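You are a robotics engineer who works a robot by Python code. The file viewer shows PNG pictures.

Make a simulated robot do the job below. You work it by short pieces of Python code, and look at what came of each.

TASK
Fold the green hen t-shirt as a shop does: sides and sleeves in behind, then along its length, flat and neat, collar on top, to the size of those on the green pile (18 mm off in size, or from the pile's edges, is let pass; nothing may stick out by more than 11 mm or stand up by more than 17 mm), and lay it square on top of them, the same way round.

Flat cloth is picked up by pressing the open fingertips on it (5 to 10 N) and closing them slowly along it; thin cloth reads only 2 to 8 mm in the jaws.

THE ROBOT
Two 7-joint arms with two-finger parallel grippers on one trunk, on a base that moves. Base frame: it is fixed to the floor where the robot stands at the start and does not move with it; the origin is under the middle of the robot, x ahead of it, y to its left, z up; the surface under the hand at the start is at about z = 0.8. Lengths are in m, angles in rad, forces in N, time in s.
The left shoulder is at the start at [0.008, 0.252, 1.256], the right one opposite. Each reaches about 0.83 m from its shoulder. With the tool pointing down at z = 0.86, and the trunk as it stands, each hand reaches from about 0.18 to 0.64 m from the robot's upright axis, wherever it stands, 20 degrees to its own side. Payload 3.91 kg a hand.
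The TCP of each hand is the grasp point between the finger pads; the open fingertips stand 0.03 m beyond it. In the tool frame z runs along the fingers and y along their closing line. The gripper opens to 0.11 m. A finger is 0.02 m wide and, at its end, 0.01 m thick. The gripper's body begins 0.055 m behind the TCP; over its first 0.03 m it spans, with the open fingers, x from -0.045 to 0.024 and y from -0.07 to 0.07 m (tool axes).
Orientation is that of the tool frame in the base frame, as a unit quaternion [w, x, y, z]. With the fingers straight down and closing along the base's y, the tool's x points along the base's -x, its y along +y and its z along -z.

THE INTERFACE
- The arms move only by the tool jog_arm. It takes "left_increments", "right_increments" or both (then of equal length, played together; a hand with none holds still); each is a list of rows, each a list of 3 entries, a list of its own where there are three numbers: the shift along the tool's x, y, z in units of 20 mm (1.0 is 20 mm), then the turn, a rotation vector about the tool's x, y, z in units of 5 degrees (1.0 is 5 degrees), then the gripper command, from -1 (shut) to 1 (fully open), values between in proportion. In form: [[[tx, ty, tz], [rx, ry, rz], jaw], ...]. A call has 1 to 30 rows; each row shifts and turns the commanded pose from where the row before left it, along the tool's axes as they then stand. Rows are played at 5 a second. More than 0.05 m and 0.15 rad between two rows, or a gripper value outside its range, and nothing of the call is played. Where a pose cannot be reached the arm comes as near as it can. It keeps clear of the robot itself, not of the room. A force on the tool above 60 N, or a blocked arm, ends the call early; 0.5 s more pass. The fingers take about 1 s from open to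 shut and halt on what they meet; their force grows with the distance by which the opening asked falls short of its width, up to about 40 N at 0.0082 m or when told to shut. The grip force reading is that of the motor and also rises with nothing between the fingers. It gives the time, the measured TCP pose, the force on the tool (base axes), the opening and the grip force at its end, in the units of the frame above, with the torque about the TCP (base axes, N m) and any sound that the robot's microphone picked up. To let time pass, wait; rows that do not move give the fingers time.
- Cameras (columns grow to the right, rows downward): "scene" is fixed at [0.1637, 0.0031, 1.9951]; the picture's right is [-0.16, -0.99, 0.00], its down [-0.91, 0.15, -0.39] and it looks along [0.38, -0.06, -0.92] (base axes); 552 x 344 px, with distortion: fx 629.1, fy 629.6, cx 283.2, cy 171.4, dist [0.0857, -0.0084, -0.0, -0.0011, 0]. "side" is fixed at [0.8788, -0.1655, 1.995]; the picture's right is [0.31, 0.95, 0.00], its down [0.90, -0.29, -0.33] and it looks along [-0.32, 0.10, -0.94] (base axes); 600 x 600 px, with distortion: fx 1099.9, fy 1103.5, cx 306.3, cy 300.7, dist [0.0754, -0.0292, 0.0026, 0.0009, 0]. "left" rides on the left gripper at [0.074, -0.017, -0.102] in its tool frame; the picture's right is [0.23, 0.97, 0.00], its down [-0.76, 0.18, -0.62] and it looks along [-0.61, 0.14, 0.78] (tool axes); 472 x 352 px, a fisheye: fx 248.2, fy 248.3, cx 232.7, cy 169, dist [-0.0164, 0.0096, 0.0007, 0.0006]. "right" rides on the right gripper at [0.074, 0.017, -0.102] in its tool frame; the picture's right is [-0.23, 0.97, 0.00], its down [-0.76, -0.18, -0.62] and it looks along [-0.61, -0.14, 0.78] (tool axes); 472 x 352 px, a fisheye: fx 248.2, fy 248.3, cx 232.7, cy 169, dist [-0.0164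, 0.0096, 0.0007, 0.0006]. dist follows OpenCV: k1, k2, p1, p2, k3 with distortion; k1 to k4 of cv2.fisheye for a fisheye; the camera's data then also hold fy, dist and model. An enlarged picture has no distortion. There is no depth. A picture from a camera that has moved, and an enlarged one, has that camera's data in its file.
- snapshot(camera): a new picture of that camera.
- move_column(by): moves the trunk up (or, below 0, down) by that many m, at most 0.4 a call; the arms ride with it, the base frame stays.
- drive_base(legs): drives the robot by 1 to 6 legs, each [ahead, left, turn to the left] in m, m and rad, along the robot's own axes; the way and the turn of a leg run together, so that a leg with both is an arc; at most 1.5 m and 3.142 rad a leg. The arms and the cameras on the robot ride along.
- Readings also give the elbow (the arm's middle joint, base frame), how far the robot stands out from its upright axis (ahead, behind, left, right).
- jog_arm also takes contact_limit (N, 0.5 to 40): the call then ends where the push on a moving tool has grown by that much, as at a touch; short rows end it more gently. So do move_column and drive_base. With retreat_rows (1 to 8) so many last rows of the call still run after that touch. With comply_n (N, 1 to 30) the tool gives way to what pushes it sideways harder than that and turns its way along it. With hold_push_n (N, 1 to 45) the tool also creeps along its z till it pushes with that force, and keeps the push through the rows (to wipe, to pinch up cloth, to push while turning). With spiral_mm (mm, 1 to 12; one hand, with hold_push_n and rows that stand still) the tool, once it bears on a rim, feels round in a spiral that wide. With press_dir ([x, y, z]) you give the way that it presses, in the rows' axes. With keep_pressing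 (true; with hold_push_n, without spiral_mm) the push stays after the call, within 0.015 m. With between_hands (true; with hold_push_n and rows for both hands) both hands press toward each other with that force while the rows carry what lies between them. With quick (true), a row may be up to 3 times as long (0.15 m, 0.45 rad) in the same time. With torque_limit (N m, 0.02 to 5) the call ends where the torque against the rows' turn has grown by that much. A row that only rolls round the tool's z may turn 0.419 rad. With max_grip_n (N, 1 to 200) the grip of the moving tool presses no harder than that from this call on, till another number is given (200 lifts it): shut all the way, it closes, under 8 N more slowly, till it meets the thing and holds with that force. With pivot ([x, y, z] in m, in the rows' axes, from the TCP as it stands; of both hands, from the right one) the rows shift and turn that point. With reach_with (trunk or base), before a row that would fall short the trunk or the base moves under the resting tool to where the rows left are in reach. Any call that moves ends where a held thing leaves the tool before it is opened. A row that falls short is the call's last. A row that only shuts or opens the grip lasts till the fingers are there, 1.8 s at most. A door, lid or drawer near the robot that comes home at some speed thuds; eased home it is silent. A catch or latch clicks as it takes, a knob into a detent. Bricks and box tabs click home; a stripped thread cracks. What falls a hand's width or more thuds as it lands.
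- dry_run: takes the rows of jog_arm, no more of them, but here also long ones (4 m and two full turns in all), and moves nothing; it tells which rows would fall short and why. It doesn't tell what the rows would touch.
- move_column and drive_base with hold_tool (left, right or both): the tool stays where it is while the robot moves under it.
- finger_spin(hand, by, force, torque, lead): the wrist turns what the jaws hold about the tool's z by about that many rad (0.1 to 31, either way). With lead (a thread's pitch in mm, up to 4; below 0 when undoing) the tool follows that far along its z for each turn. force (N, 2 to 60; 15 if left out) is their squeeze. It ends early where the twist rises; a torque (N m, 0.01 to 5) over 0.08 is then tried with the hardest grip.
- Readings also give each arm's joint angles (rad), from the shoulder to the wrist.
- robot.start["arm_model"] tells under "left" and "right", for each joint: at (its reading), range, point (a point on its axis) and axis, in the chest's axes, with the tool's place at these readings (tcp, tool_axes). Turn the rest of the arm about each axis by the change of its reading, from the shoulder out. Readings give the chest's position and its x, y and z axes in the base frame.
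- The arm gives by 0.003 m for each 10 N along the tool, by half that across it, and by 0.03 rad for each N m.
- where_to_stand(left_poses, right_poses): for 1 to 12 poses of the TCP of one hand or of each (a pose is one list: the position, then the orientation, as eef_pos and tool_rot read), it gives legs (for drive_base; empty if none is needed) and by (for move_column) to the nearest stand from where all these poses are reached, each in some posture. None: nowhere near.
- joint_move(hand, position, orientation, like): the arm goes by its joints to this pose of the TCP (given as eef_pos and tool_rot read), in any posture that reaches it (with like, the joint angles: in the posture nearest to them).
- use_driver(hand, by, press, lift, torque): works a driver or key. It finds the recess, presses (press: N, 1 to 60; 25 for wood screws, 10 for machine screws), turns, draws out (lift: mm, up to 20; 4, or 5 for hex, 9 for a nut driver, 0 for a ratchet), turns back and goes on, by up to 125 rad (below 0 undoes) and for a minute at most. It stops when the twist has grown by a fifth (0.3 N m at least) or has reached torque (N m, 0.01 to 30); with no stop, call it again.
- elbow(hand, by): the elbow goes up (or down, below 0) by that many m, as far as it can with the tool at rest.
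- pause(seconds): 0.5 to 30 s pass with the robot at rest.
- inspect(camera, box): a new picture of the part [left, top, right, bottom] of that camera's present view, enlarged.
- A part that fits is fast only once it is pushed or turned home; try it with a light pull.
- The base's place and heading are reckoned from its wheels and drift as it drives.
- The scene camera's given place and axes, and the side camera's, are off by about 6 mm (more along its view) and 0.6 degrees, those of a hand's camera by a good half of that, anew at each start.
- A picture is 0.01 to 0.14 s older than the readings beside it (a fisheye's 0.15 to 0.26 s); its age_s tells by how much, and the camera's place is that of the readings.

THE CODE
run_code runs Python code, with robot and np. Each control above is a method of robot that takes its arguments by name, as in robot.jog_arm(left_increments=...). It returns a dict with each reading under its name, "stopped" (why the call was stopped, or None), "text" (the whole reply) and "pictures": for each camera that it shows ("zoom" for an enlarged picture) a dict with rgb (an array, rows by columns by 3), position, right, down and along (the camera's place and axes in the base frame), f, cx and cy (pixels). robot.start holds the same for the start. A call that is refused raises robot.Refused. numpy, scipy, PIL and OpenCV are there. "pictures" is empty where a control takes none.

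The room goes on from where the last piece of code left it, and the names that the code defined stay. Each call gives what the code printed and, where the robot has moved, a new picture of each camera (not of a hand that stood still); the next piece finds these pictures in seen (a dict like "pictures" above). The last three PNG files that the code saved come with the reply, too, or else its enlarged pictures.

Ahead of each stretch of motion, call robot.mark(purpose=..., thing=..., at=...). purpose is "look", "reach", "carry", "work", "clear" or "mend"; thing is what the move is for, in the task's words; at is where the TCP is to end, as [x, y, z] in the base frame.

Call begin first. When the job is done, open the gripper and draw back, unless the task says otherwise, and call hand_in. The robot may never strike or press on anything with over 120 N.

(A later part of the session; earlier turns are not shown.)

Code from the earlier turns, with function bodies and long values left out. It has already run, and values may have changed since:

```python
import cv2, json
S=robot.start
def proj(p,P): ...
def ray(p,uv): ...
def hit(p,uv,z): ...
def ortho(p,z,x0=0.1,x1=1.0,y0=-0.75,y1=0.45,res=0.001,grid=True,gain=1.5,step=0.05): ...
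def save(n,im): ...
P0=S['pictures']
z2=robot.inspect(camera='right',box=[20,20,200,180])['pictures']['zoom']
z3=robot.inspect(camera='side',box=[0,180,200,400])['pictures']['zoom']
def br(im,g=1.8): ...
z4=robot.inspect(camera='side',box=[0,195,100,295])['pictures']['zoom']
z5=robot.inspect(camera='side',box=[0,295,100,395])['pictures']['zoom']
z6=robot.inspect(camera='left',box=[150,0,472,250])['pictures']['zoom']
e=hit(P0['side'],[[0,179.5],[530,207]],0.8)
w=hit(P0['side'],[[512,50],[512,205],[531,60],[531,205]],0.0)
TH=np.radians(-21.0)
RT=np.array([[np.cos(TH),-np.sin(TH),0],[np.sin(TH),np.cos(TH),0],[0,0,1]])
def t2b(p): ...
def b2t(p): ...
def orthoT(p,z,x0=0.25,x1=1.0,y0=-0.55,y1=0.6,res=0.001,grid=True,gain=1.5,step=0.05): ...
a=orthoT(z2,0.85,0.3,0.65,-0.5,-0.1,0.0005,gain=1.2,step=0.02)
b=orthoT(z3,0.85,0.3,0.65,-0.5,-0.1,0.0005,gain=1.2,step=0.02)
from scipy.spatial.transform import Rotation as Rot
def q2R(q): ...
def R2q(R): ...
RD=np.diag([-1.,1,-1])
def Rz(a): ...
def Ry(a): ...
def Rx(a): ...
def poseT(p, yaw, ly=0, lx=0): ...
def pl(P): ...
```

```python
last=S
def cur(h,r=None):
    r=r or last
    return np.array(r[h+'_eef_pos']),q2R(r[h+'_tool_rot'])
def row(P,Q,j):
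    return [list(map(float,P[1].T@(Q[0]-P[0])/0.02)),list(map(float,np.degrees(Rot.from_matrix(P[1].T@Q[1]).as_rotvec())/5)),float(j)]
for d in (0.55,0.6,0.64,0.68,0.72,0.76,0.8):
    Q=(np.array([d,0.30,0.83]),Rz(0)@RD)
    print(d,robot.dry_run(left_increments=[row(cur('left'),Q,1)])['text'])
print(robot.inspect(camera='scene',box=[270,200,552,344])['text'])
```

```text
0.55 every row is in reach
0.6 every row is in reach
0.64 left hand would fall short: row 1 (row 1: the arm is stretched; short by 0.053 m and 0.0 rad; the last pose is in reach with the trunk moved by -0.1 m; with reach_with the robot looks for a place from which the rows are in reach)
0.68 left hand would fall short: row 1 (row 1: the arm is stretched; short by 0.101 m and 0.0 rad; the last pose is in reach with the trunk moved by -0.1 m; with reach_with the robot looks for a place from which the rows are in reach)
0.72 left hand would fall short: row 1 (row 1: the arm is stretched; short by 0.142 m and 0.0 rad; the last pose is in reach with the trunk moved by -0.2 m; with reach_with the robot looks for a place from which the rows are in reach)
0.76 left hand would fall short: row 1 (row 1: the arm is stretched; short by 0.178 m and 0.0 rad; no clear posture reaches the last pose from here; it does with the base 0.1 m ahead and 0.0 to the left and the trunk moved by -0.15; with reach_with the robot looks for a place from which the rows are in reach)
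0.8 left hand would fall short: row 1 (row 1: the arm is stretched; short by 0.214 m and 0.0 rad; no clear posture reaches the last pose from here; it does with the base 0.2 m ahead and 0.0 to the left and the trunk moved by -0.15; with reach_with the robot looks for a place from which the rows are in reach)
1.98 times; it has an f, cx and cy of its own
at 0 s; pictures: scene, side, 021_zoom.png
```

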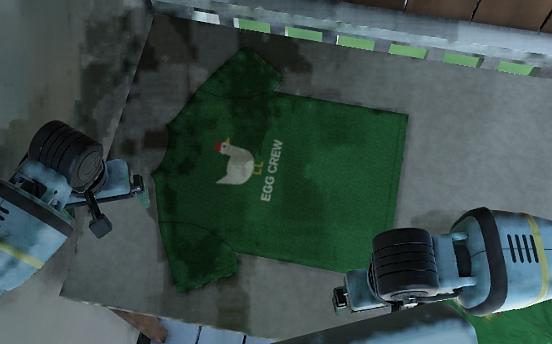

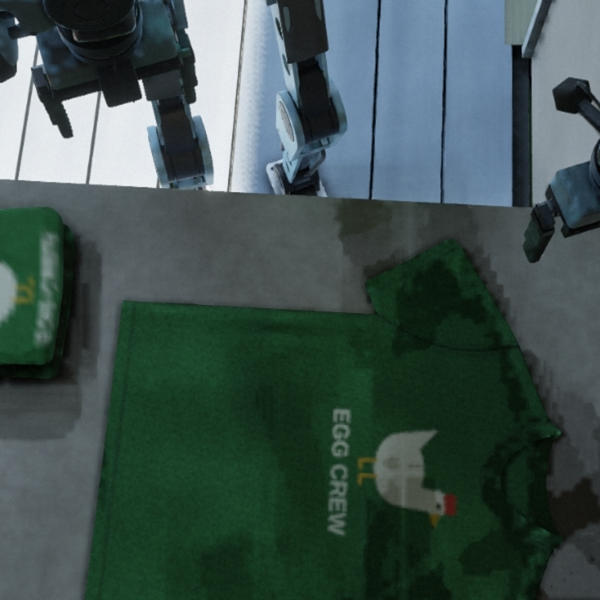

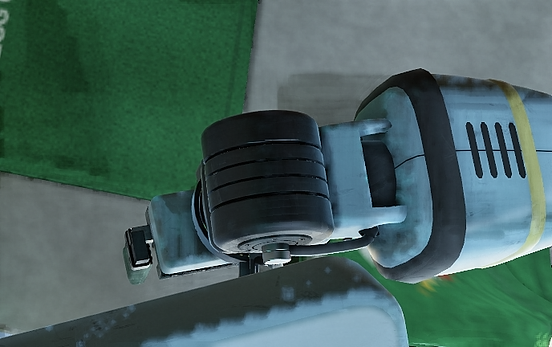

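```python
def tiles(cam,boxes): return [robot.inspect(camera=cam,box=list(map(int,b)))['pictures']['zoom'] for b in boxes]
def toT(p):
    q=dict(p)
    for k in('position','right','down','along'): q[k]=b2t(p[k])
    return q
def mosaic(ps,z,x0,x1,y0,y1,res=0.001,step=0.05,gamma=0.75,grid=True,off=(0,0)):
    xs=np.arange(x1,x0,-res);ys=np.arange(y1,y0,-res)
    X,Y=np.meshgrid(xs,ys,indexing='ij');Pt=np.stack([X+off[0],Y+off[1],np.full_like(X,z)],-1)
    acc=np.zeros(X.shape+(3,));W=np.zeros(X.shape)
    for p in ps:
        uv=proj(toT(p),Pt).astype(np.float32);h,w=p['rgb'].shape[:2]
        m=np.clip(np.minimum(np.minimum(uv[...,0],w-1-uv[...,0]),np.minimum(uv[...,1],h-1-uv[...,1])),0,40)
        acc+=cv2.remap(p['rgb'],uv[...,0],uv[...,1],cv2.INTER_CUBIC)*m[...,None];W+=m
    im=acc/np.maximum(W,1e-6)[...,None]
    im=(np.clip(im/255*1.15,0,1)**gamma*255).astype(np.uint8)
    if grid:
        ov=im.copy()
        gx=np.arange(np.ceil(x0/step-1e-6)*step,x1,step);gy=np.arange(np.ceil(y0/step-1e-6)*step,y1,step)
        for x in gx: r=int(round((x1-x)/res));cv2.line(ov,(0,r),(im.shape[1],r),(255,255,0),1)
        for y in gy: c=int(round((y1-y)/res));cv2.line(ov,(c,0),(c,im.shape[0]),(255,255,0),1)
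        im=cv2.addWeighted(im,0.82,ov,0.18,0)
        for x in gx: r=int(round((x1-x)/res));cv2.putText(im,f'{x:.2f}',(2,r-2),0,0.38,(255,255,0),1)
        for y in gy: c=int(round((y1-y)/res));cv2.putText(im,f'{y:.2f}',(c+1,11),0,0.36,(255,255,0),1)
    return im
SC0=tiles('scene',[[130,30,300,175],[130,160,300,305],[270,60,430,190],[270,170,430,300]])
save('a.png',mosaic(SC0,0.803,0.32,0.96,-0.12,0.48,0.0006))
RP0=tiles('right',[[30,35,120,105],[30,90,120,165],[105,35,190,105],[105,90,190,165]])
save('b.png',mosaic(RP0,0.84,0.33,0.6,-0.41,-0.09,0.0003,0.02))
RS0=tiles('right',[[180,80,330,240],[290,70,440,220]])
save('c.png',mosaic(RS0,0.803,0.3,0.8,-0.12,0.48,0.0006))
```

```text
at 0 s; pictures: a.png, b.png, c.png
```

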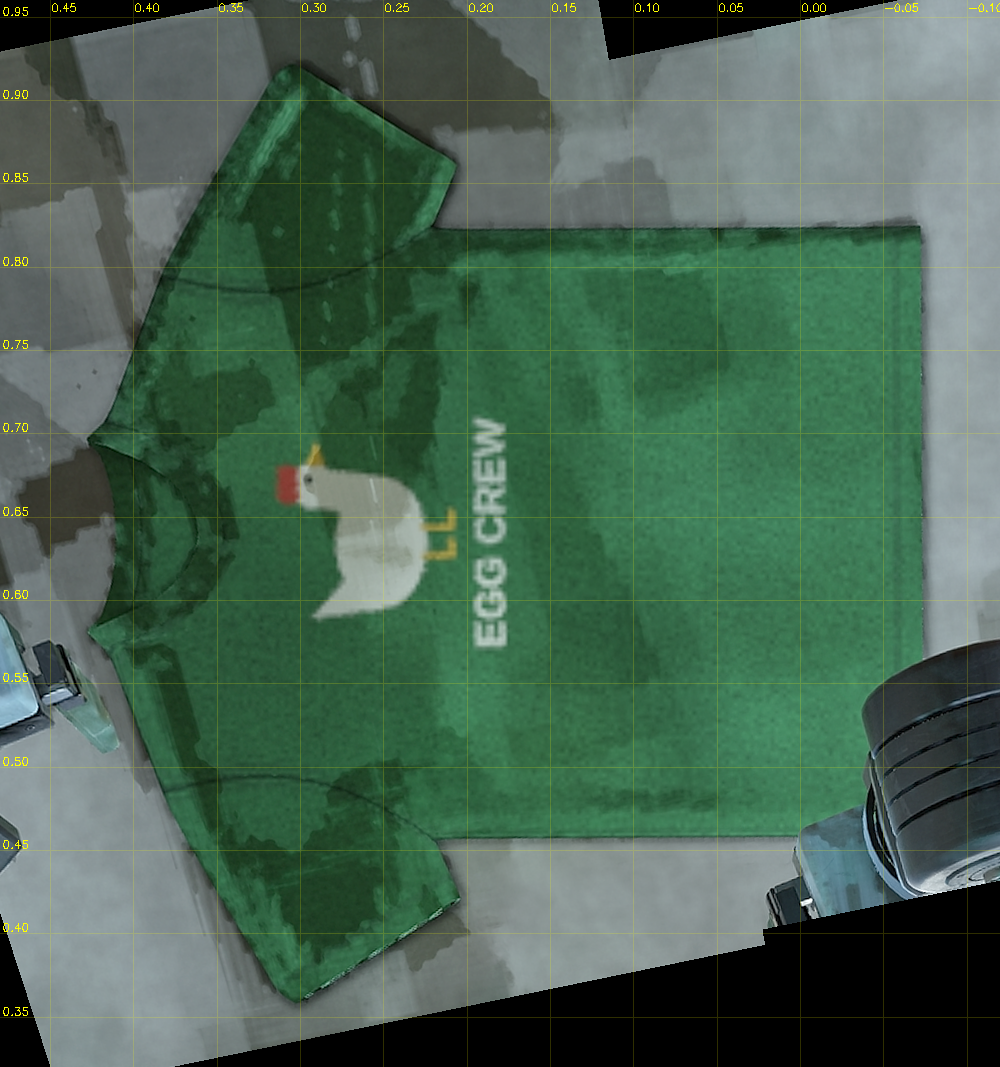

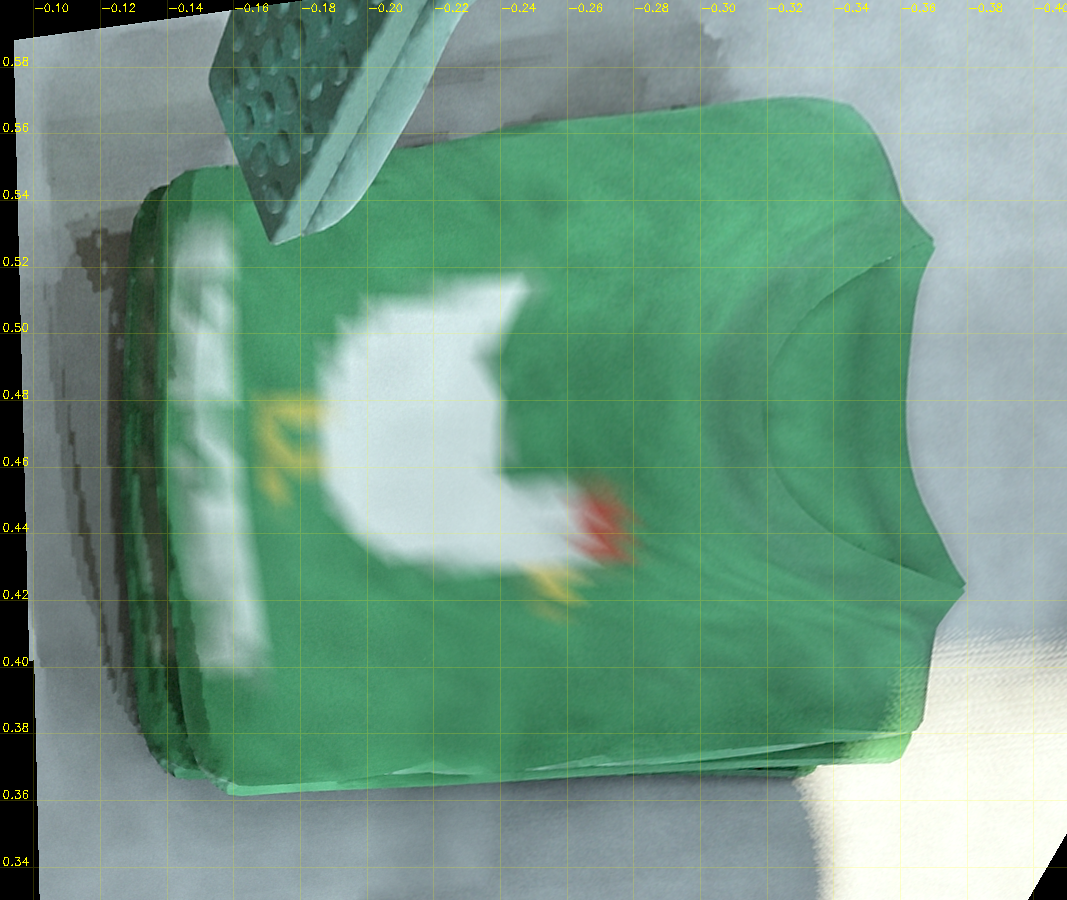

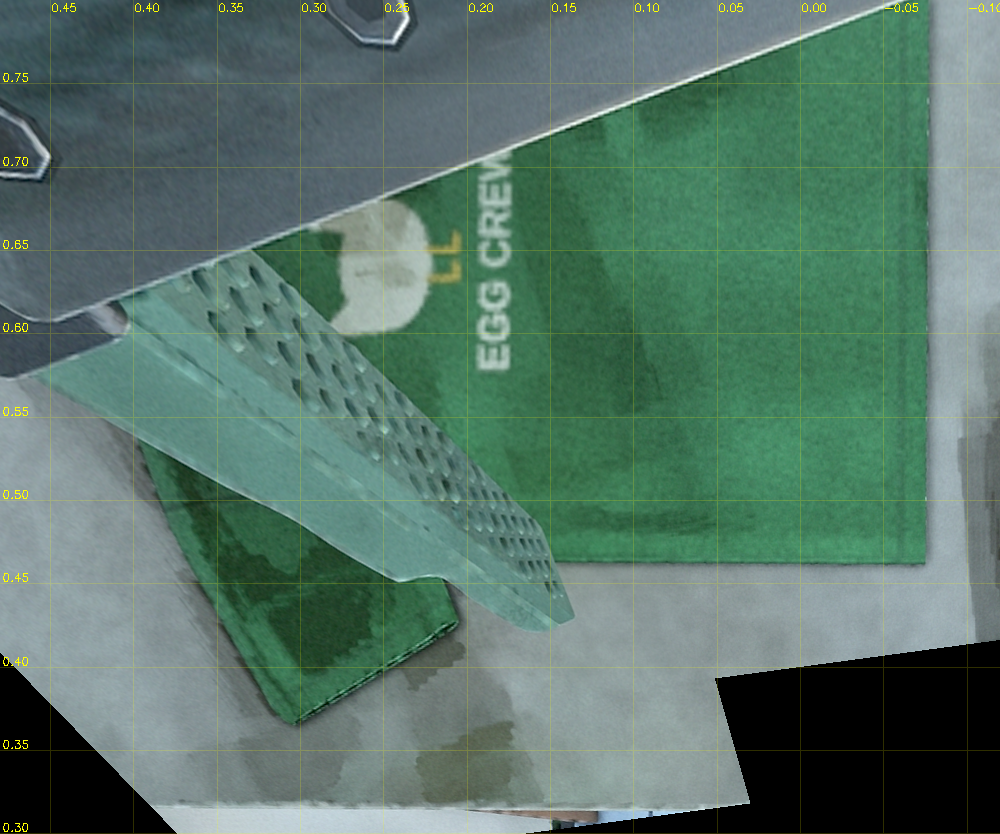

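```python
from scipy.optimize import least_squares
AM=S['arm_model']
def fk(h,q):
    m=AM[h];R=np.eye(3);t=np.zeros(3);pts=[]
    for i in range(7):
        p=np.array(m['point'][i]);a=np.array(m['axis'][i]);a=a/np.linalg.norm(a)
        pts.append(R@p+t)
        Ri=Rot.from_rotvec(a*(q[i]-m['at'][i])).as_matrix()
        t=t+R@(p-Ri@p);R=R@Ri
    return R@np.array(m['tcp'])+t,R@np.array(m['tool_axes']).T,np.array(pts)
def chest(r):
    return b2t(r['chest position']),RT.T@np.array(r['chest axes']).T
cp,cR=chest(S)
for h in('left','right'):
    p,R,pts=fk(h,S[h+'_joint angles']);print(t2b(cp+cR@p),S[h+'_eef_pos'],t2b(cp+cR@pts[3]),S[h+'_elbow'])
def ik(h,pT,RTool,ch,q0,elz=None):
    cp,cR=ch;pd=cR.T@(np.array(pT)-cp);Rd=cR.T@RTool;rg=np.array(AM[h]['range'])
    def f(q):
        p,R,pts=fk(h,q)
        e=[*(p-pd)*10,*Rot.from_matrix(R@Rd.T).as_rotvec()*3,*(q-q0)*0.01]
        if elz is not None:e.append(((cp+cR@pts[3])[2]-elz)*0.5)
        return e
    s=least_squares(f,np.clip(q0,rg[:,0]+1e-3,rg[:,1]-1e-3),bounds=(rg[:,0],rg[:,1]))
    p,R,pts=fk(h,s.x)
    return s.x,np.linalg.norm(p-pd),np.linalg.norm(Rot.from_matrix(R@Rd.T).as_rotvec()),cp+cR@pts[3]
def RTl(yaw,ly=0,lx=0): return Rx(lx)@Ry(ly)@Rz(yaw)@RD
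ch=(np.array([0.12+0.04,0.02,1.158]),Ry(14))
np.set_printoptions(precision=3,suppress=True,linewidth=150)
for h,Y,yaws in(('left',0.38,(90,-90)),('right',-0.058,(-90,90))):
  for yaw in yaws:
    q=np.array(S[h+'_joint angles'])
    for X,z,ly in[(0.65,0.95,0),(0.737,0.83,0),(0.72,1.0,-10),(0.76,1.2,-35),(0.6,1.03,-35),(0.42,0.84,-35)]:
        q,e,er,el=ik(h,[X,Y,z],RTl(yaw,ly),ch,q)
        print(h,yaw,X,z,q,round(e,3),round(er,2),el)
```

```text
[0.56202507 0.22488249 1.04157903] [0.5624, 0.2252, 1.0419] [0.30534924 0.39750454 1.21395748] [0.3051, 0.3981, 1.2139]
[ 0.32606856 -0.17019122  1.09319958] [0.3261, -0.1702, 1.0932] [ 0.26139364 -0.46910941  1.24644092] [0.261, -0.469, 1.2459]
left 90 0.65 0.95 [ 1.544  0.979 -1.229  1.63   1.427 -1.693  2.187] 0.0 0.0 [0.384 0.532 1.107]
left 90 0.737 0.83 [ 1.454  0.679 -1.31   1.055  1.314 -1.458  1.925] 0.0 0.0 [0.441 0.458 1.062]
left 90 0.72 1.0 [ 1.649  0.872 -1.208  1.445  1.343 -1.639  2.096] 0.0 0.0 [0.414 0.509 1.125]
left 90 0.76 1.2 [ 1.923  0.839 -1.097  1.421  1.234 -1.603  2.068] 0.0 0.0 [0.419 0.502 1.193]
left 90 0.6 1.03 [ 1.627  1.378 -1.253  2.248  1.156 -1.304  2.474] 0.0 0.0 [0.271 0.593 1.145]
left 90 0.42 0.84 [ 1.356  1.67  -1.964  2.513  0.154 -0.838  3.002] 0.022 0.02 [0.169 0.606 1.145]
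left -90 0.65 0.95 [ 1.616  0.991 -1.331  1.63   1.466 -1.649 -0.949] 0.0 0.0 [0.383 0.534 1.119]
left -90 0.737 0.83 [ 1.497  0.686 -1.4    1.056  1.373 -1.421 -1.208] 0.0 0.0 [0.443 0.46  1.072]
left -90 0.72 1.0 [ 1.707  0.884 -1.3    1.445  1.388 -1.597 -1.037] 0.0 0.0 [0.412 0.511 1.136]
left -90 0.76 1.2 [ 1.976  0.856 -1.184  1.422  1.279 -1.564 -1.06 ] 0.0 0.0 [0.414 0.505 1.203]
left -90 0.6 1.03 [ 1.705  1.382 -1.338  2.248  1.16  -1.288 -0.661] 0.0 0.0 [0.271 0.593 1.15 ]
left -90 0.42 0.84 [ 1.103  1.663 -1.723  2.513  0.136 -0.834 -0.103] 0.022 0.02 [0.176 0.606 1.151]
right -90 0.65 0.95 [ 1.685  0.373 -1.428  1.539 -1.695  1.662 -0.42 ] 0.0 0.0 [ 0.498 -0.326  1.116]
right -90 0.737 0.83 [ 1.554  0.151 -1.511  0.93  -1.791  1.433 -0.784] 0.0 0.0 [ 0.502 -0.252  1.069]
right -90 0.72 1.0 [ 1.787  0.308 -1.422  1.349 -1.778  1.612 -0.549] 0.0 0.0 [ 0.505 -0.305  1.149]
right -90 0.76 1.2 [ 2.084  0.292 -1.351  1.324 -1.916  1.6   -0.58 ] 0.0 0.0 [ 0.493 -0.3    1.246]
right -90 0.6 1.03 [ 1.819  0.5   -1.468  2.149 -2.124  1.687  0.017] 0.0 0.0 [ 0.486 -0.365  1.157]
right -90 0.42 0.84 [ 1.376  0.367 -1.932  2.469 -2.754  1.92   0.5  ] 0.0 0.0 [ 0.465 -0.325  1.007]
right 90 0.65 0.95 [ 2.194  0.306 -2.12   1.891 -1.571  1.062 -3.002] 0.057 0.27 [ 0.487 -0.308  1.259]
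right 90 0.737 0.83 [ 2.125  0.041 -2.566  1.59  -1.629  0.552 -3.002] 0.066 0.35 [ 0.504 -0.229  1.231]
right 90 0.72 1.0 [ 2.432  0.16  -2.395  1.801 -1.571  0.754 -3.002] 0.06 0.31 [ 0.463 -0.265  1.327]
right 90 0.76 1.2 [ 2.834  0.065 -2.537  1.749 -1.571  0.589 -3.002] 0.053 0.28 [ 0.375 -0.237  1.424]
right 90 0.6 1.03 [ 2.809  0.04  -2.5    2.148 -1.725  0.611 -2.716] 0.0 0.0 [ 0.381 -0.227  1.419]
right 90 0.42 0.84 [ 2.151 -0.237 -2.472  2.468 -2.411  1.329 -1.771] 0.0 0.0 [ 0.488 -0.136  1.236]
at 0 s; pictures: none, as the robot has not moved
```

```python
TH_='green hen t-shirt'
def mark(p,atT,thing=TH_): robot.mark(purpose=p,thing=thing,at=[float(x) for x in t2b(atT)])
def curT(h,r=None):
    p,R=cur(h,r);return b2t(p),RT.T@R
def rep(r):
    global last
    last=r
    print('t',r['time_s'],'stopped',r['stopped'])
    for h in('left','right'):
        if h+'_eef_pos' in r:
            p,R=curT(h,r)
            print(h,'T',p.round(4),'z',R[:,2].round(3),'x',R[:,0].round(2),'F',np.round(b2t(r[h+'_contact_force']),1),'w',r[h+'_gripper_width'],r[h+'_gripper_force'],'elb',b2t(r[h+'_elbow']).round(3),'q',np.round(r[h+'_joint angles'],2))
    b=r.get('robot x, y, heading')
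    if b is not None: print('base T',b2t([b[0],b[1],0])[:2].round(3),round(np.degrees(b[2])+21,1),'chest',b2t(r['chest position']),'pitch',round(np.degrees(np.arcsin(r['chest axes'][2][0])),1),r.get('stands out'))
    return r
def leg(XT,YT,hT):
    b=last['robot x, y, heading'];d=t2b([XT,YT,0])[:2]-np.array(b[:2]);ph=np.radians(hT-21)-b[2]
    a=b[2]+ph/2;v=np.array([[np.cos(a),np.sin(a)],[-np.sin(a),np.cos(a)]])@d/np.sinc(ph/2/np.pi)
    return [float(v[0]),float(v[1]),float(ph)]
mark('reach',[0.737,0.38,0.83])
print(leg(0.135,0.0,3))
r=rep(robot.drive_base(legs=[leg(0.135,0.0,3)]))
if not r['stopped']:
    r=rep(robot.move_column(by=-0.09))
print(r['text'])
```

```text
[0.12901877618459806, -0.027047476864084798, -0.3161592653589793]
t 1.8 stopped None
left T [0.684 0.251 1.041] z [ 0.005 -0.003 -1.   ] x [-1.   -0.05 -0.  ] F [-0.1 -0.   0.1] w 0.11 0.1 elb [0.419 0.412 1.214] q [ 1.56  0.54 -1.36  1.25  1.4  -1.64  0.7 ]
right T [ 0.466 -0.155  1.093] z [-0.008 -0.002 -1.   ] x [-1.   -0.04  0.01] F [ 0.3 -0.3 -0.2] w 0.11 0.1 elb [ 0.414 -0.456  1.246] q [ 1.66  0.8  -1.41  2.25 -1.52  1.69 -1.68]
base T [ 0.13  -0.002] 2.7 chest [0.121 0.    1.259] pitch 8.0 [0.61, 0.28, 0.47, 0.54]
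t 3.5 stopped None
left T [0.684 0.251 0.954] z [ 0.007 -0.003 -1.   ] x [-1.   -0.05 -0.01] F [0.1 0.4 0. ] w 0.11 0.1 elb [0.445 0.414 1.031] q [ 1.5   0.52 -0.82  1.53  1.07 -1.98  0.74]
right T [ 0.466 -0.155  1.004] z [-0.007  0.003 -1.   ] x [-1.   -0.04  0.01] F [-0.2 -0.1 -0.6] w 0.11 0.1 elb [ 0.463 -0.439  1.073] q [ 1.62  0.73 -1.02  2.42 -1.54  1.97 -1.52]
base T [ 0.13  -0.002] 2.6 chest [0.173 0.003 1.165] pitch 23.4 [0.61, 0.28, 0.48, 0.53]
time_s: 3.5
left_eef_pos: [0.7285, -0.0106, 0.9538]
left_tool_rot: [0.003, 0.156, 0.988, -0.002]
left_contact_force: [0.2, 0.3, 0.0]
left_moment: [-0.03, 0.04, 0.0]
left_gripper_width: 0.11
left_gripper_force: 0.1
left_joint angles: [1.501, 0.52, -0.817, 1.532, 1.073, -1.984, 0.744]
left_elbow: [0.5641, 0.227, 1.031]
right_eef_pos: [0.379, -0.3115, 1.0036]
right_tool_rot: [-0.003, 0.163, 0.987, 0.002]
right_contact_force: [-0.2, 0.0, -0.6]
right_moment: [0.0, -0.02, 0.01]
right_gripper_width: 0.11
right_gripper_force: 0.1
right_joint angles: [1.623, 0.73, -1.019, 2.419, -1.538, 1.969, -1.518]
right_elbow: [0.2751, -0.5761, 1.0731]
trunk travel left (down, up): [-0.419, 0.095]
robot x, y, heading: [0.1207, -0.0489, -0.322]
stands out: [0.61, 0.28, 0.48, 0.53]
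chest position: [0.162, -0.0595, 1.1655]
chest axes: [[0.8612, -0.2873, -0.4192], [0.3165, 0.9486, 0.0001], [0.3976, -0.1328, 0.9079]]
at 3 s; pictures: scene, right, left, side
```

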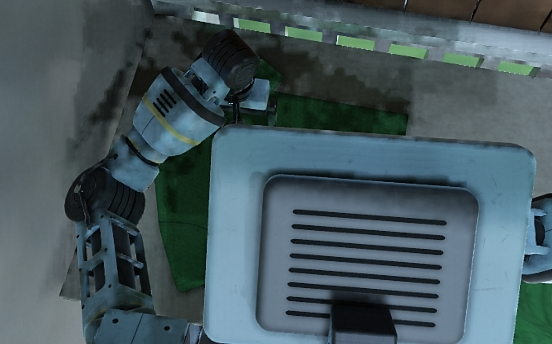

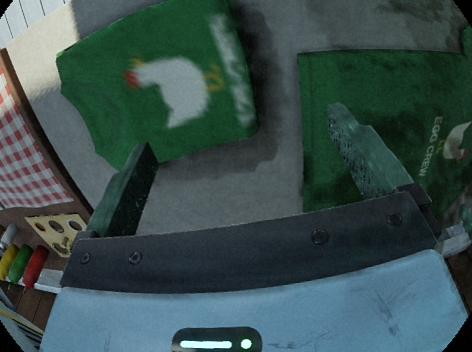

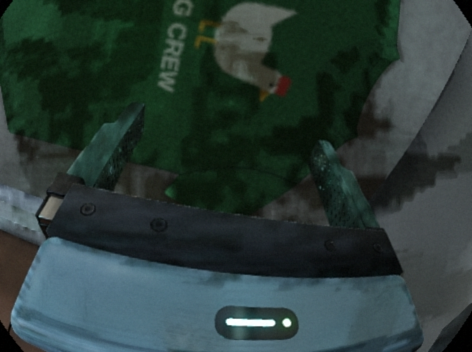

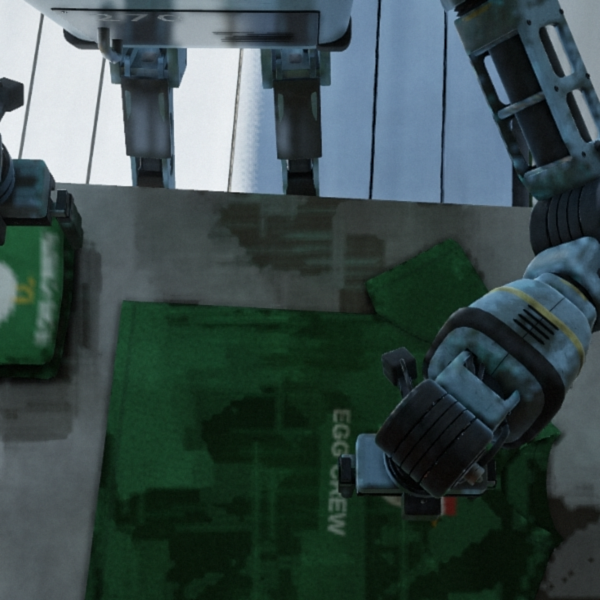

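```python
L1=tiles('left',[[0,0,170,200],[130,0,300,200],[260,0,430,200]])
save('a.png',mosaic(L1,0.803,0.55,0.96,-0.12,0.52,0.0006))
R1=tiles('right',[[45,0,170,110],[45,70,170,185],[150,0,275,110],[150,70,275,185]])
save('b.png',mosaic(R1,0.84,0.33,0.6,-0.41,-0.09,0.0003,0.02))
R2=tiles('right',[[280,30,472,230]])
save('c.png',mosaic(R2,0.803,0.3,0.9,-0.12,0.48,0.0006))
```

```text
at 3 s; pictures: a.png, b.png, c.png
```

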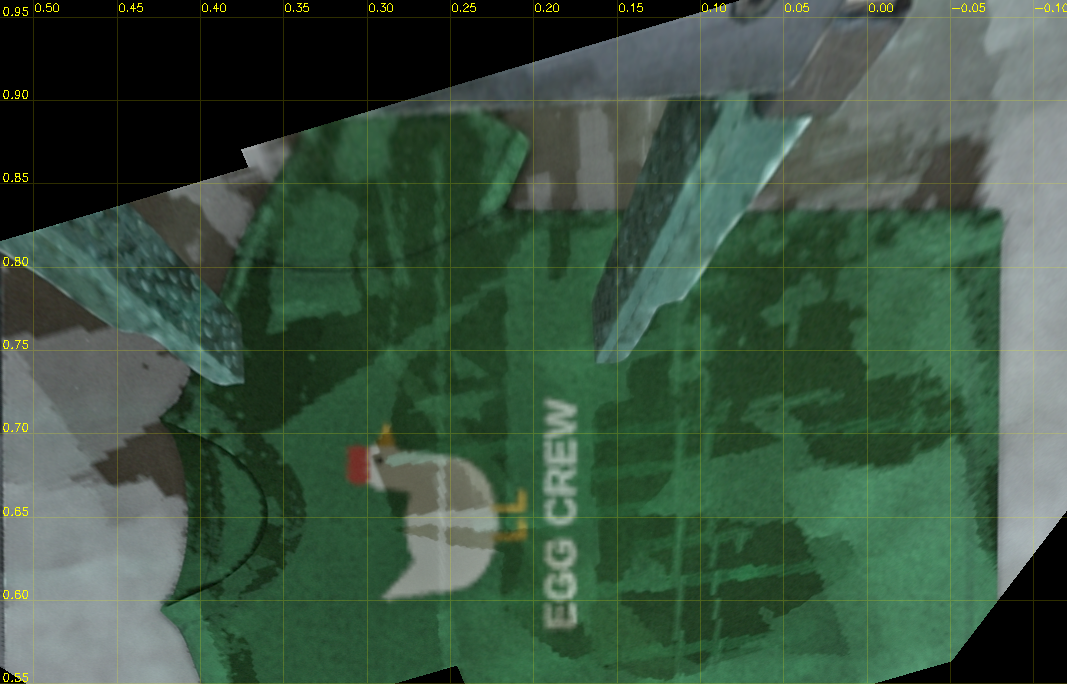

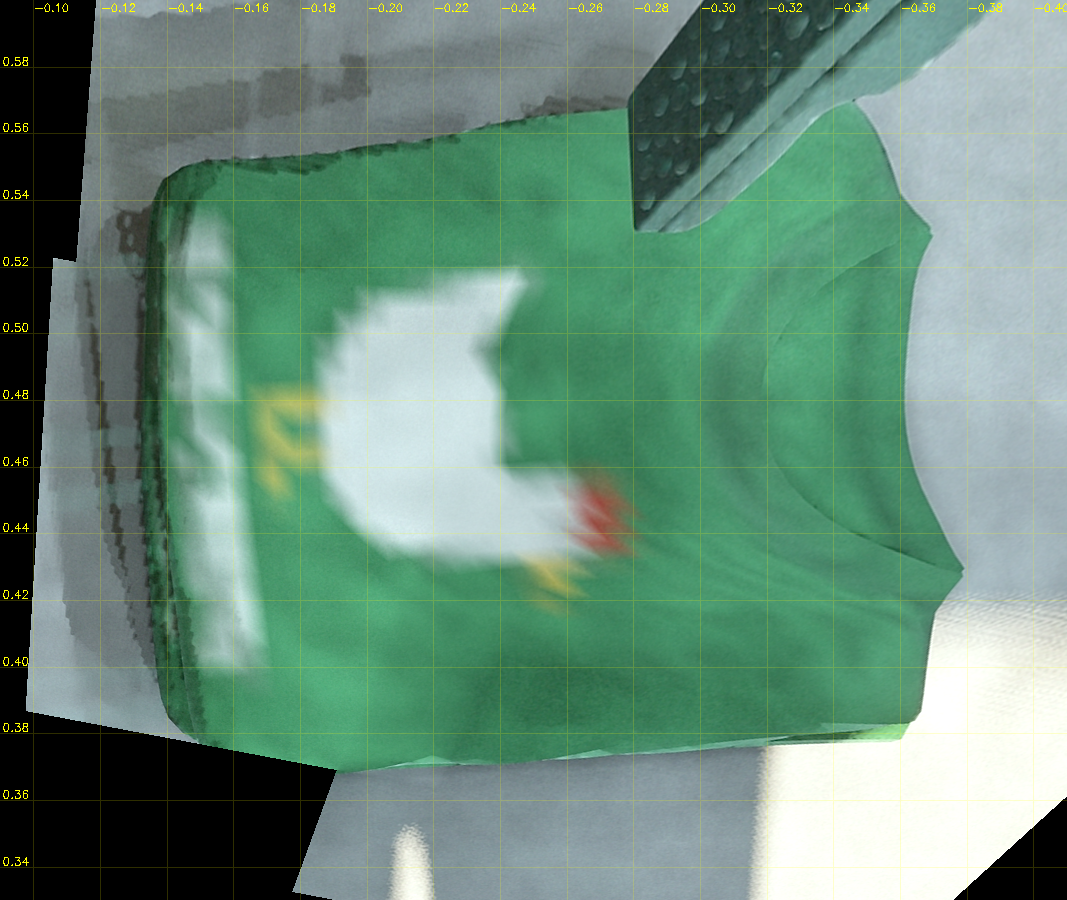

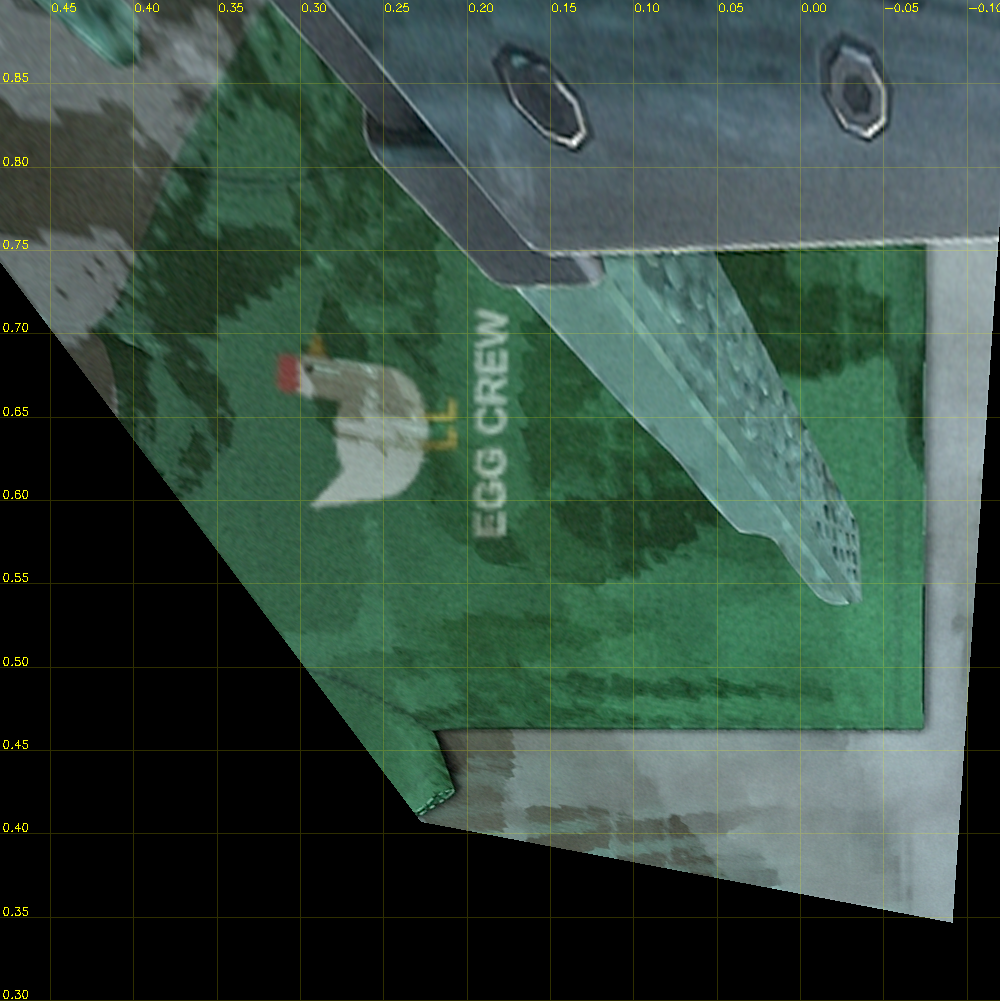

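```python
from scipy.spatial.transform import Slerp
def jw(w): return float(np.clip(2*w/0.11-1,-1,1))
JAW={'left':1.0,'right':1.0}
def mkrows(h,poses,start=None):
    P=start or curT(h);out=[]
    for p,R,j in poses:
        Q=(np.array(p,float),R);out.append(row(P,Q,j));P=Q
    return out
def seg(P,Q,n,j0,j1,ease=False):
    sl=Slerp([0,1],Rot.from_matrix([P[1],Q[1]]));out=[]
    for i in range(1,n+1):
        s=i/n;sp=(0.5-0.5*np.cos(np.pi*s)) if ease else s
        out.append((np.array(P[0])*(1-sp)+np.array(Q[0])*sp,sl(s).as_matrix(),j0+(j1-j0)*s))
    return out
def go(L=None,R=None,dry=False,**kw):
    a={}
    if L is not None:a['left_increments']=mkrows('left',L)
    if R is not None:a['right_increments']=mkrows('right',R)
    if dry:
        t=robot.dry_run(**a)['text'];print('DRY:',t);return t
    r=robot.jog_arm(**a,**kw)
    if L is not None:JAW['left']=L[-1][2]
    if R is not None:JAW['right']=R[-1][2]
    return rep(r)
def pred(h,poses,every=3):
    q=np.array(last[h+'_joint angles']);ch=chest(last)
    for i,(p,R,j) in enumerate(poses):
        q,e,er,el=ik(h,p,R,ch,q)
        if i%every==0 or i==len(poses)-1:print(h,i,np.round(p,3),q.round(2),round(e,3),round(er,2),'elb',el.round(3))
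PL=np.array([0.748,0.376,0.845]);PR=np.array([0.7415,-0.058,0.845])
W0=jw(0.044)
L=seg(curT('left'),(PL,RTl(-90)),13,1,W0,True);R=seg(curT('right'),(PR,RTl(-90)),13,1,W0,True)
pred('left',L);pred('right',R)
t=go(L,R,dry=True)
if t.startswith('every'):
    mark('reach',PL);r=go(L,R)
```

```text
left 0 [0.685 0.253 0.952] [ 1.51  0.53 -0.83  1.53  1.09 -1.97  0.62] 0.0 0.0 elb [0.445 0.416 1.034]
left 3 [0.698 0.278 0.93 ] [ 1.52  0.57 -0.89  1.45  1.1  -1.88  0.17] 0.0 0.0 elb [0.439 0.428 1.038]
left 6 [0.72  0.321 0.893] [ 1.53  0.6  -0.95  1.28  1.1  -1.75 -0.35] 0.0 0.0 elb [0.435 0.435 1.04 ]
left 9 [0.74  0.36  0.859] [ 1.54  0.59 -1.01  1.08  1.1  -1.63 -0.88] 0.0 0.0 elb [0.439 0.431 1.043]
left 12 [0.748 0.376 0.845] [ 1.56  0.58 -1.05  0.97  1.12 -1.58 -1.32] 0.0 0.0 elb [0.444 0.427 1.046]
right 0 [ 0.469 -0.154  1.001] [ 1.62  0.73 -1.03  2.41 -1.55  1.97 -1.4 ] 0.0 0.0 elb [ 0.463 -0.439  1.072]
right 3 [ 0.525 -0.134  0.969] [ 1.58  0.66 -1.09  2.2  -1.72  1.93 -1.2 ] 0.0 0.0 elb [ 0.47  -0.42   1.056]
right 6 [ 0.62  -0.101  0.915] [ 1.56  0.5  -1.16  1.79 -1.91  1.82 -1.1 ] 0.0 0.0 elb [ 0.489 -0.372  1.038]
right 9 [ 0.707 -0.07   0.865] [ 1.58  0.29 -1.19  1.31 -2.03  1.69 -0.99] 0.0 0.0 elb [ 0.507 -0.304  1.032]
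right 12 [ 0.742 -0.058  0.845] [ 1.58  0.17 -1.16  1.04 -2.09  1.63 -0.76] 0.0 0.0 elb [ 0.512 -0.264  1.033]
DRY: every row is in reach
t 6.5 stopped None
left T [0.748 0.375 0.843] z [ 0.002 -0.001 -1.   ] x [ 0.  1. -0.] F [-0.1 -0.   0.3] w 0.044 0.0 elb [0.445 0.431 1.058] q [ 1.61  0.6  -1.17  0.97  1.21 -1.52 -1.3 ]
right T [ 0.742 -0.059  0.844] z [-0.003 -0.008 -1.   ] x [ 0.    1.   -0.01] F [-0.1 -0.1  0. ] w 0.044 0.0 elb [ 0.52 -0.27  1.06] q [ 1.69  0.2  -1.38  1.03 -1.9   1.52 -0.71]
base T [ 0.13  -0.002] 2.6 chest [0.172 0.003 1.167] pitch 23.3 [0.69, 0.28, 0.49, 0.36]
at 6 s; pictures: scene, right, left, side
```

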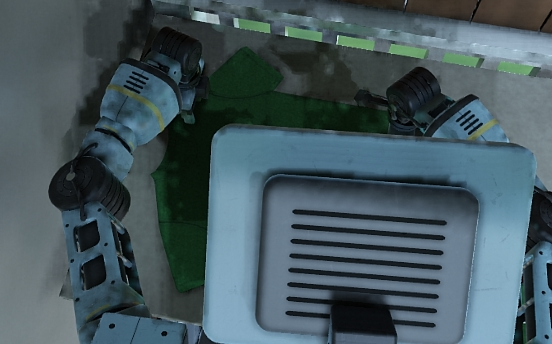

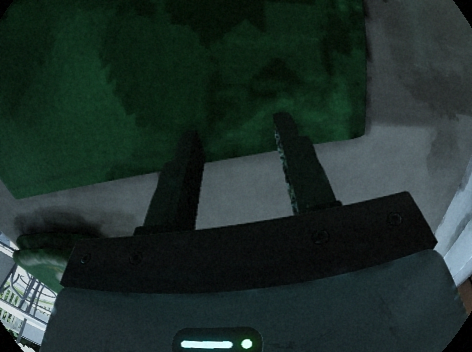

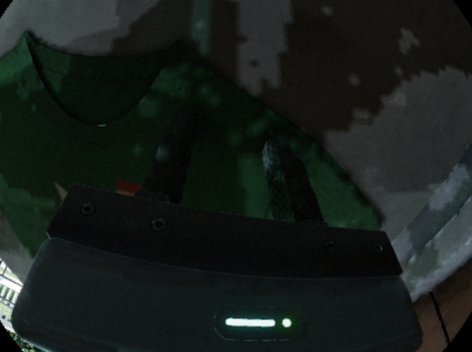

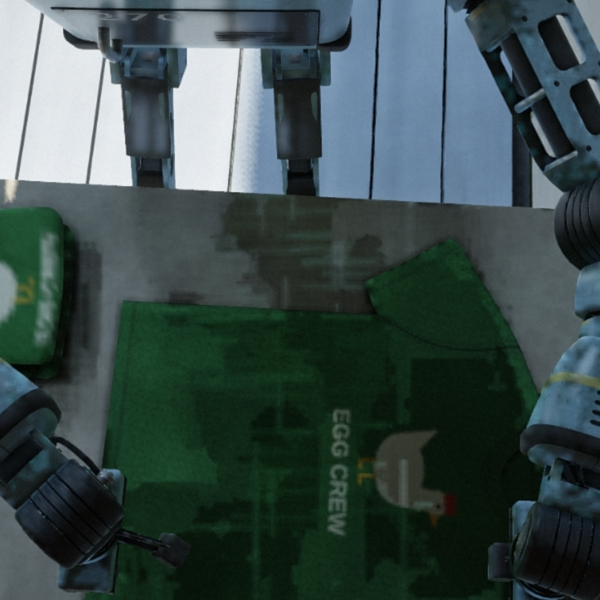

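```python
def full(cam): return tiles(cam,[[0,0,240,240],[116,0,356,240],[232,0,472,240]])
def foot(im,h,x1,y1,res,w=None,pose=None):
    p,R=pose or curT(h);w=last[h+'_gripper_width'] if w is None else w
    for s in(1,-1):
        c=[p+R@np.array([a,s*(w/2+b),0.03]) for a,b in[(-.01,0),(.01,0),(.01,.01),(-.01,.01)]]
        cv2.polylines(im,[np.array([[(y1-k[1])/res,(x1-k[0])/res] for k in c]).round().astype(np.int32)],True,(255,60,60),1)
    return im
a=foot(mosaic(full('left'),0.803,0.56,0.9,0.22,0.48,0.0004,0.02,gamma=0.5),'left',0.9,0.48,0.0004)
b=foot(mosaic(full('right'),0.803,0.56,0.9,-0.16,0.1,0.0004,0.02,gamma=0.5),'right',0.9,0.1,0.0004)
save('a.png',np.hstack([a,b]))
```

```text
at 6 s; pictures: a.png
```

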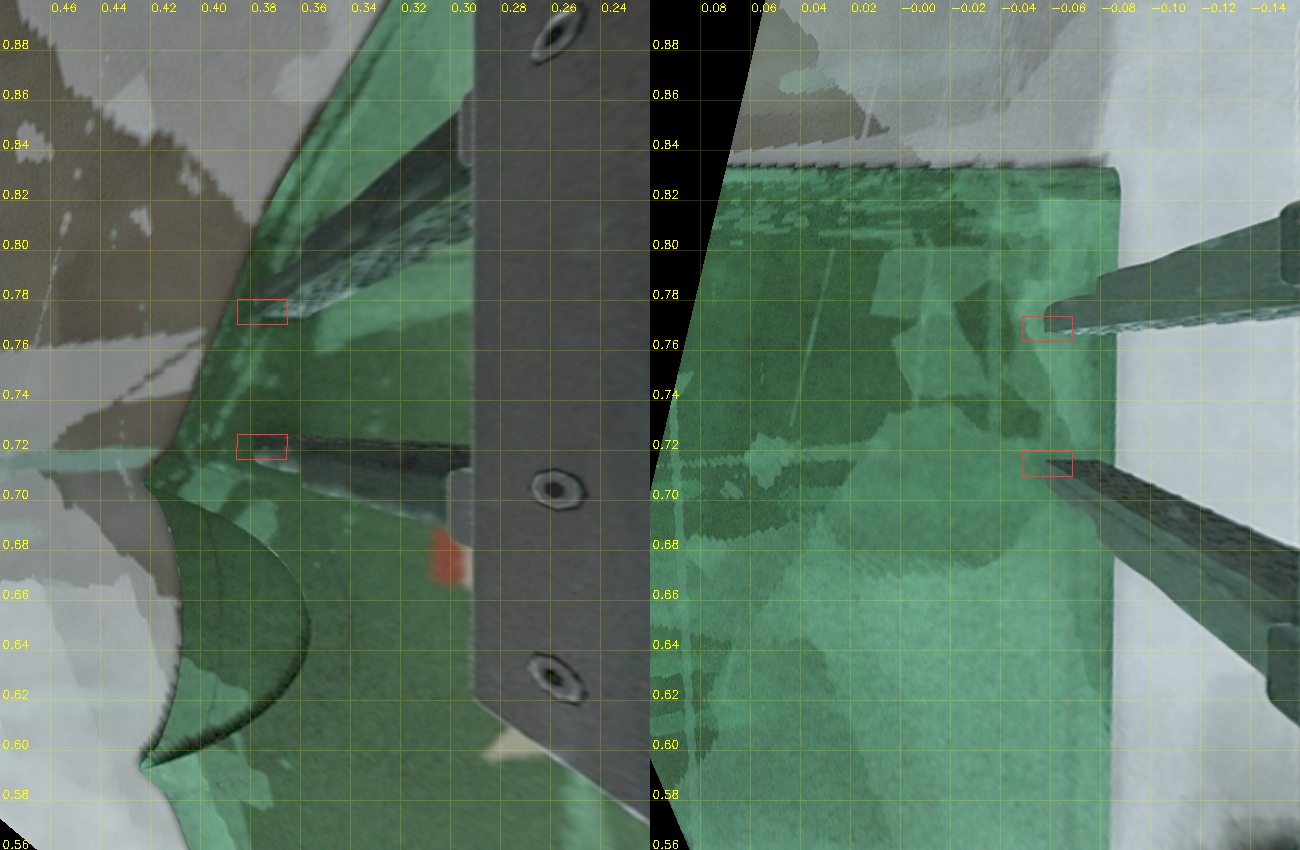

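```python
PL=np.array([0.7475,0.375,0.839]);PR=np.array([0.745,-0.065,0.839])
L=[(PL,RTl(-90),W0)]*7;R=[(PR,RTl(-90),W0)]*7
mark('reach',[0.7475,0.375,0.83])
r=go(L,R,hold_push_n=7);print(r['text'][:600])
```

```text
t 8.1 stopped None
left T [0.747 0.376 0.836] z [ 0.003 -0.002 -1.   ] x [-0.  1. -0.] F [-0.4  0.5  8.3] w 0.044 0.0 elb [0.445 0.43  1.054] q [ 1.6   0.59 -1.17  0.96  1.21 -1.51 -1.3 ]
right T [ 0.744 -0.066  0.831] z [ 0.002  0.003 -1.   ] x [-0.  1.  0.] F [ 1.1 -0.6  5.9] w 0.044 0.0 elb [ 0.518 -0.273  1.054] q [ 1.67  0.21 -1.39  1.01 -1.91  1.49 -0.74]
base T [ 0.13  -0.002] 2.6 chest [0.171 0.002 1.167] pitch 23.3 [0.69, 0.28, 0.48, 0.36]
time_s: 8.1
left_eef_pos: [0.8324, 0.0829, 0.8359]
left_tool_rot: [0.002, 0.824, 0.567, 0.0]
left_contact_force: [-0.2, 0.6, 8.3]
left_mean force: [0.11, 0.45, 6.69]
left_moment: [0.01, -0.02, 0.0]
left_gripper_width: 0.044
left_gripper_force: 0.0
left_joint angles: [1.599, 0.59, -1.171, 0.958, 1.206, -1.508, -1.304]
left_elbow: [0.569, 0.2419, 1.054]
right_eef_pos: [0.6715, -0.3279, 0.8308]
right_tool_rot: [0.0, 0.824, 0.567, 0.002]
right_contact_force: [0.8, -0.9, 5.9]
right_mean force: [-0.12, -0.66, 4.75]
right_moment: [0.02, 0.08, 0.01]
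right_gripper_width: 0.044
right_gripper_force: 0.0
at 8 s; pictures: scene, right, left, side
```

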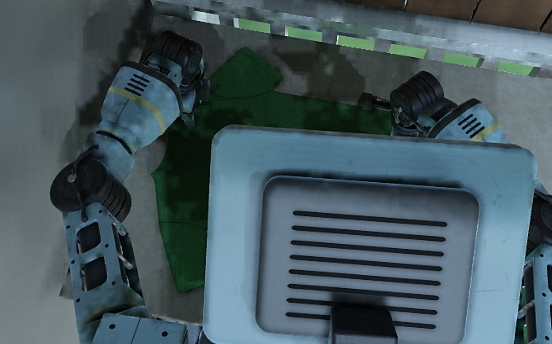

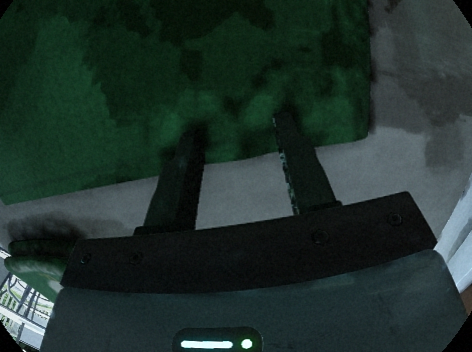

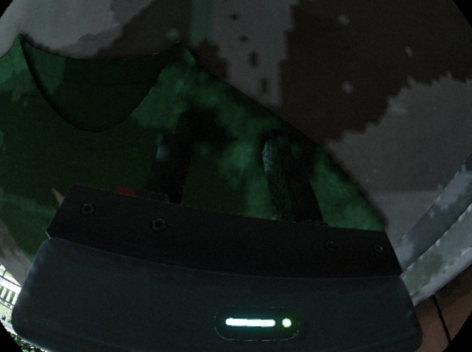

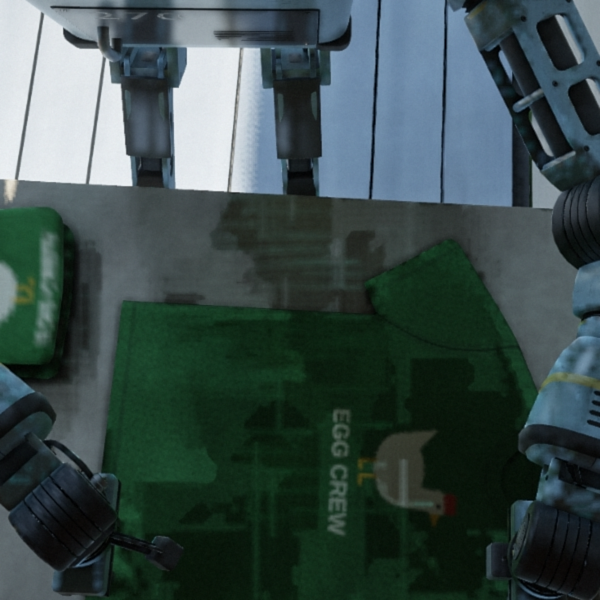

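```python
def closerows(w0,still=1,step=0.005):
    ws=[w0]*still+list(np.arange(w0-step,0.0125,-step))+[0,0]
    return [[[0,0,0],[0,0,0],jw(w)] for w in ws]
mark('work',[0.7475,0.375,0.83])
cr=closerows(0.044)
r=rep(robot.jog_arm(left_increments=cr,right_increments=cr,hold_push_n=7));JAW={'left':-1,'right':-1}
def gam(im,g=0.55): return (np.clip(im/255.,0,1)**g*255).astype(np.uint8)
def handzoom(box=[130,40,350,230]):
    return np.hstack([cv2.resize(gam(robot.inspect(camera=c,box=box)['pictures']['zoom']['rgb']),None,fx=1.5,fy=1.5,interpolation=cv2.INTER_CUBIC) for c in('left','right')])
save('a.png',handzoom())
```

```text
t 15.2 stopped None
left T [0.748 0.375 0.836] z [ 0.001 -0.003 -1.   ] x [-0.  1. -0.] F [ 0.4 -0.7  6.9] w 0.0045 4.6 elb [0.446 0.428 1.054] q [ 1.6   0.58 -1.17  0.95  1.21 -1.51 -1.31]
right T [ 0.745 -0.065  0.831] z [ 0.007  0.003 -1.   ] x [0. 1. 0.] F [ 0.1 -0.1  7. ] w 0.0045 6.3 elb [ 0.519 -0.272  1.055] q [ 1.67  0.2  -1.39  1.01 -1.91  1.48 -0.73]
base T [ 0.13  -0.002] 2.6 chest [0.172 0.002 1.167] pitch 23.3 [0.69, 0.28, 0.48, 0.36]
at 15 s; pictures: scene, right, left, side, a.png
```

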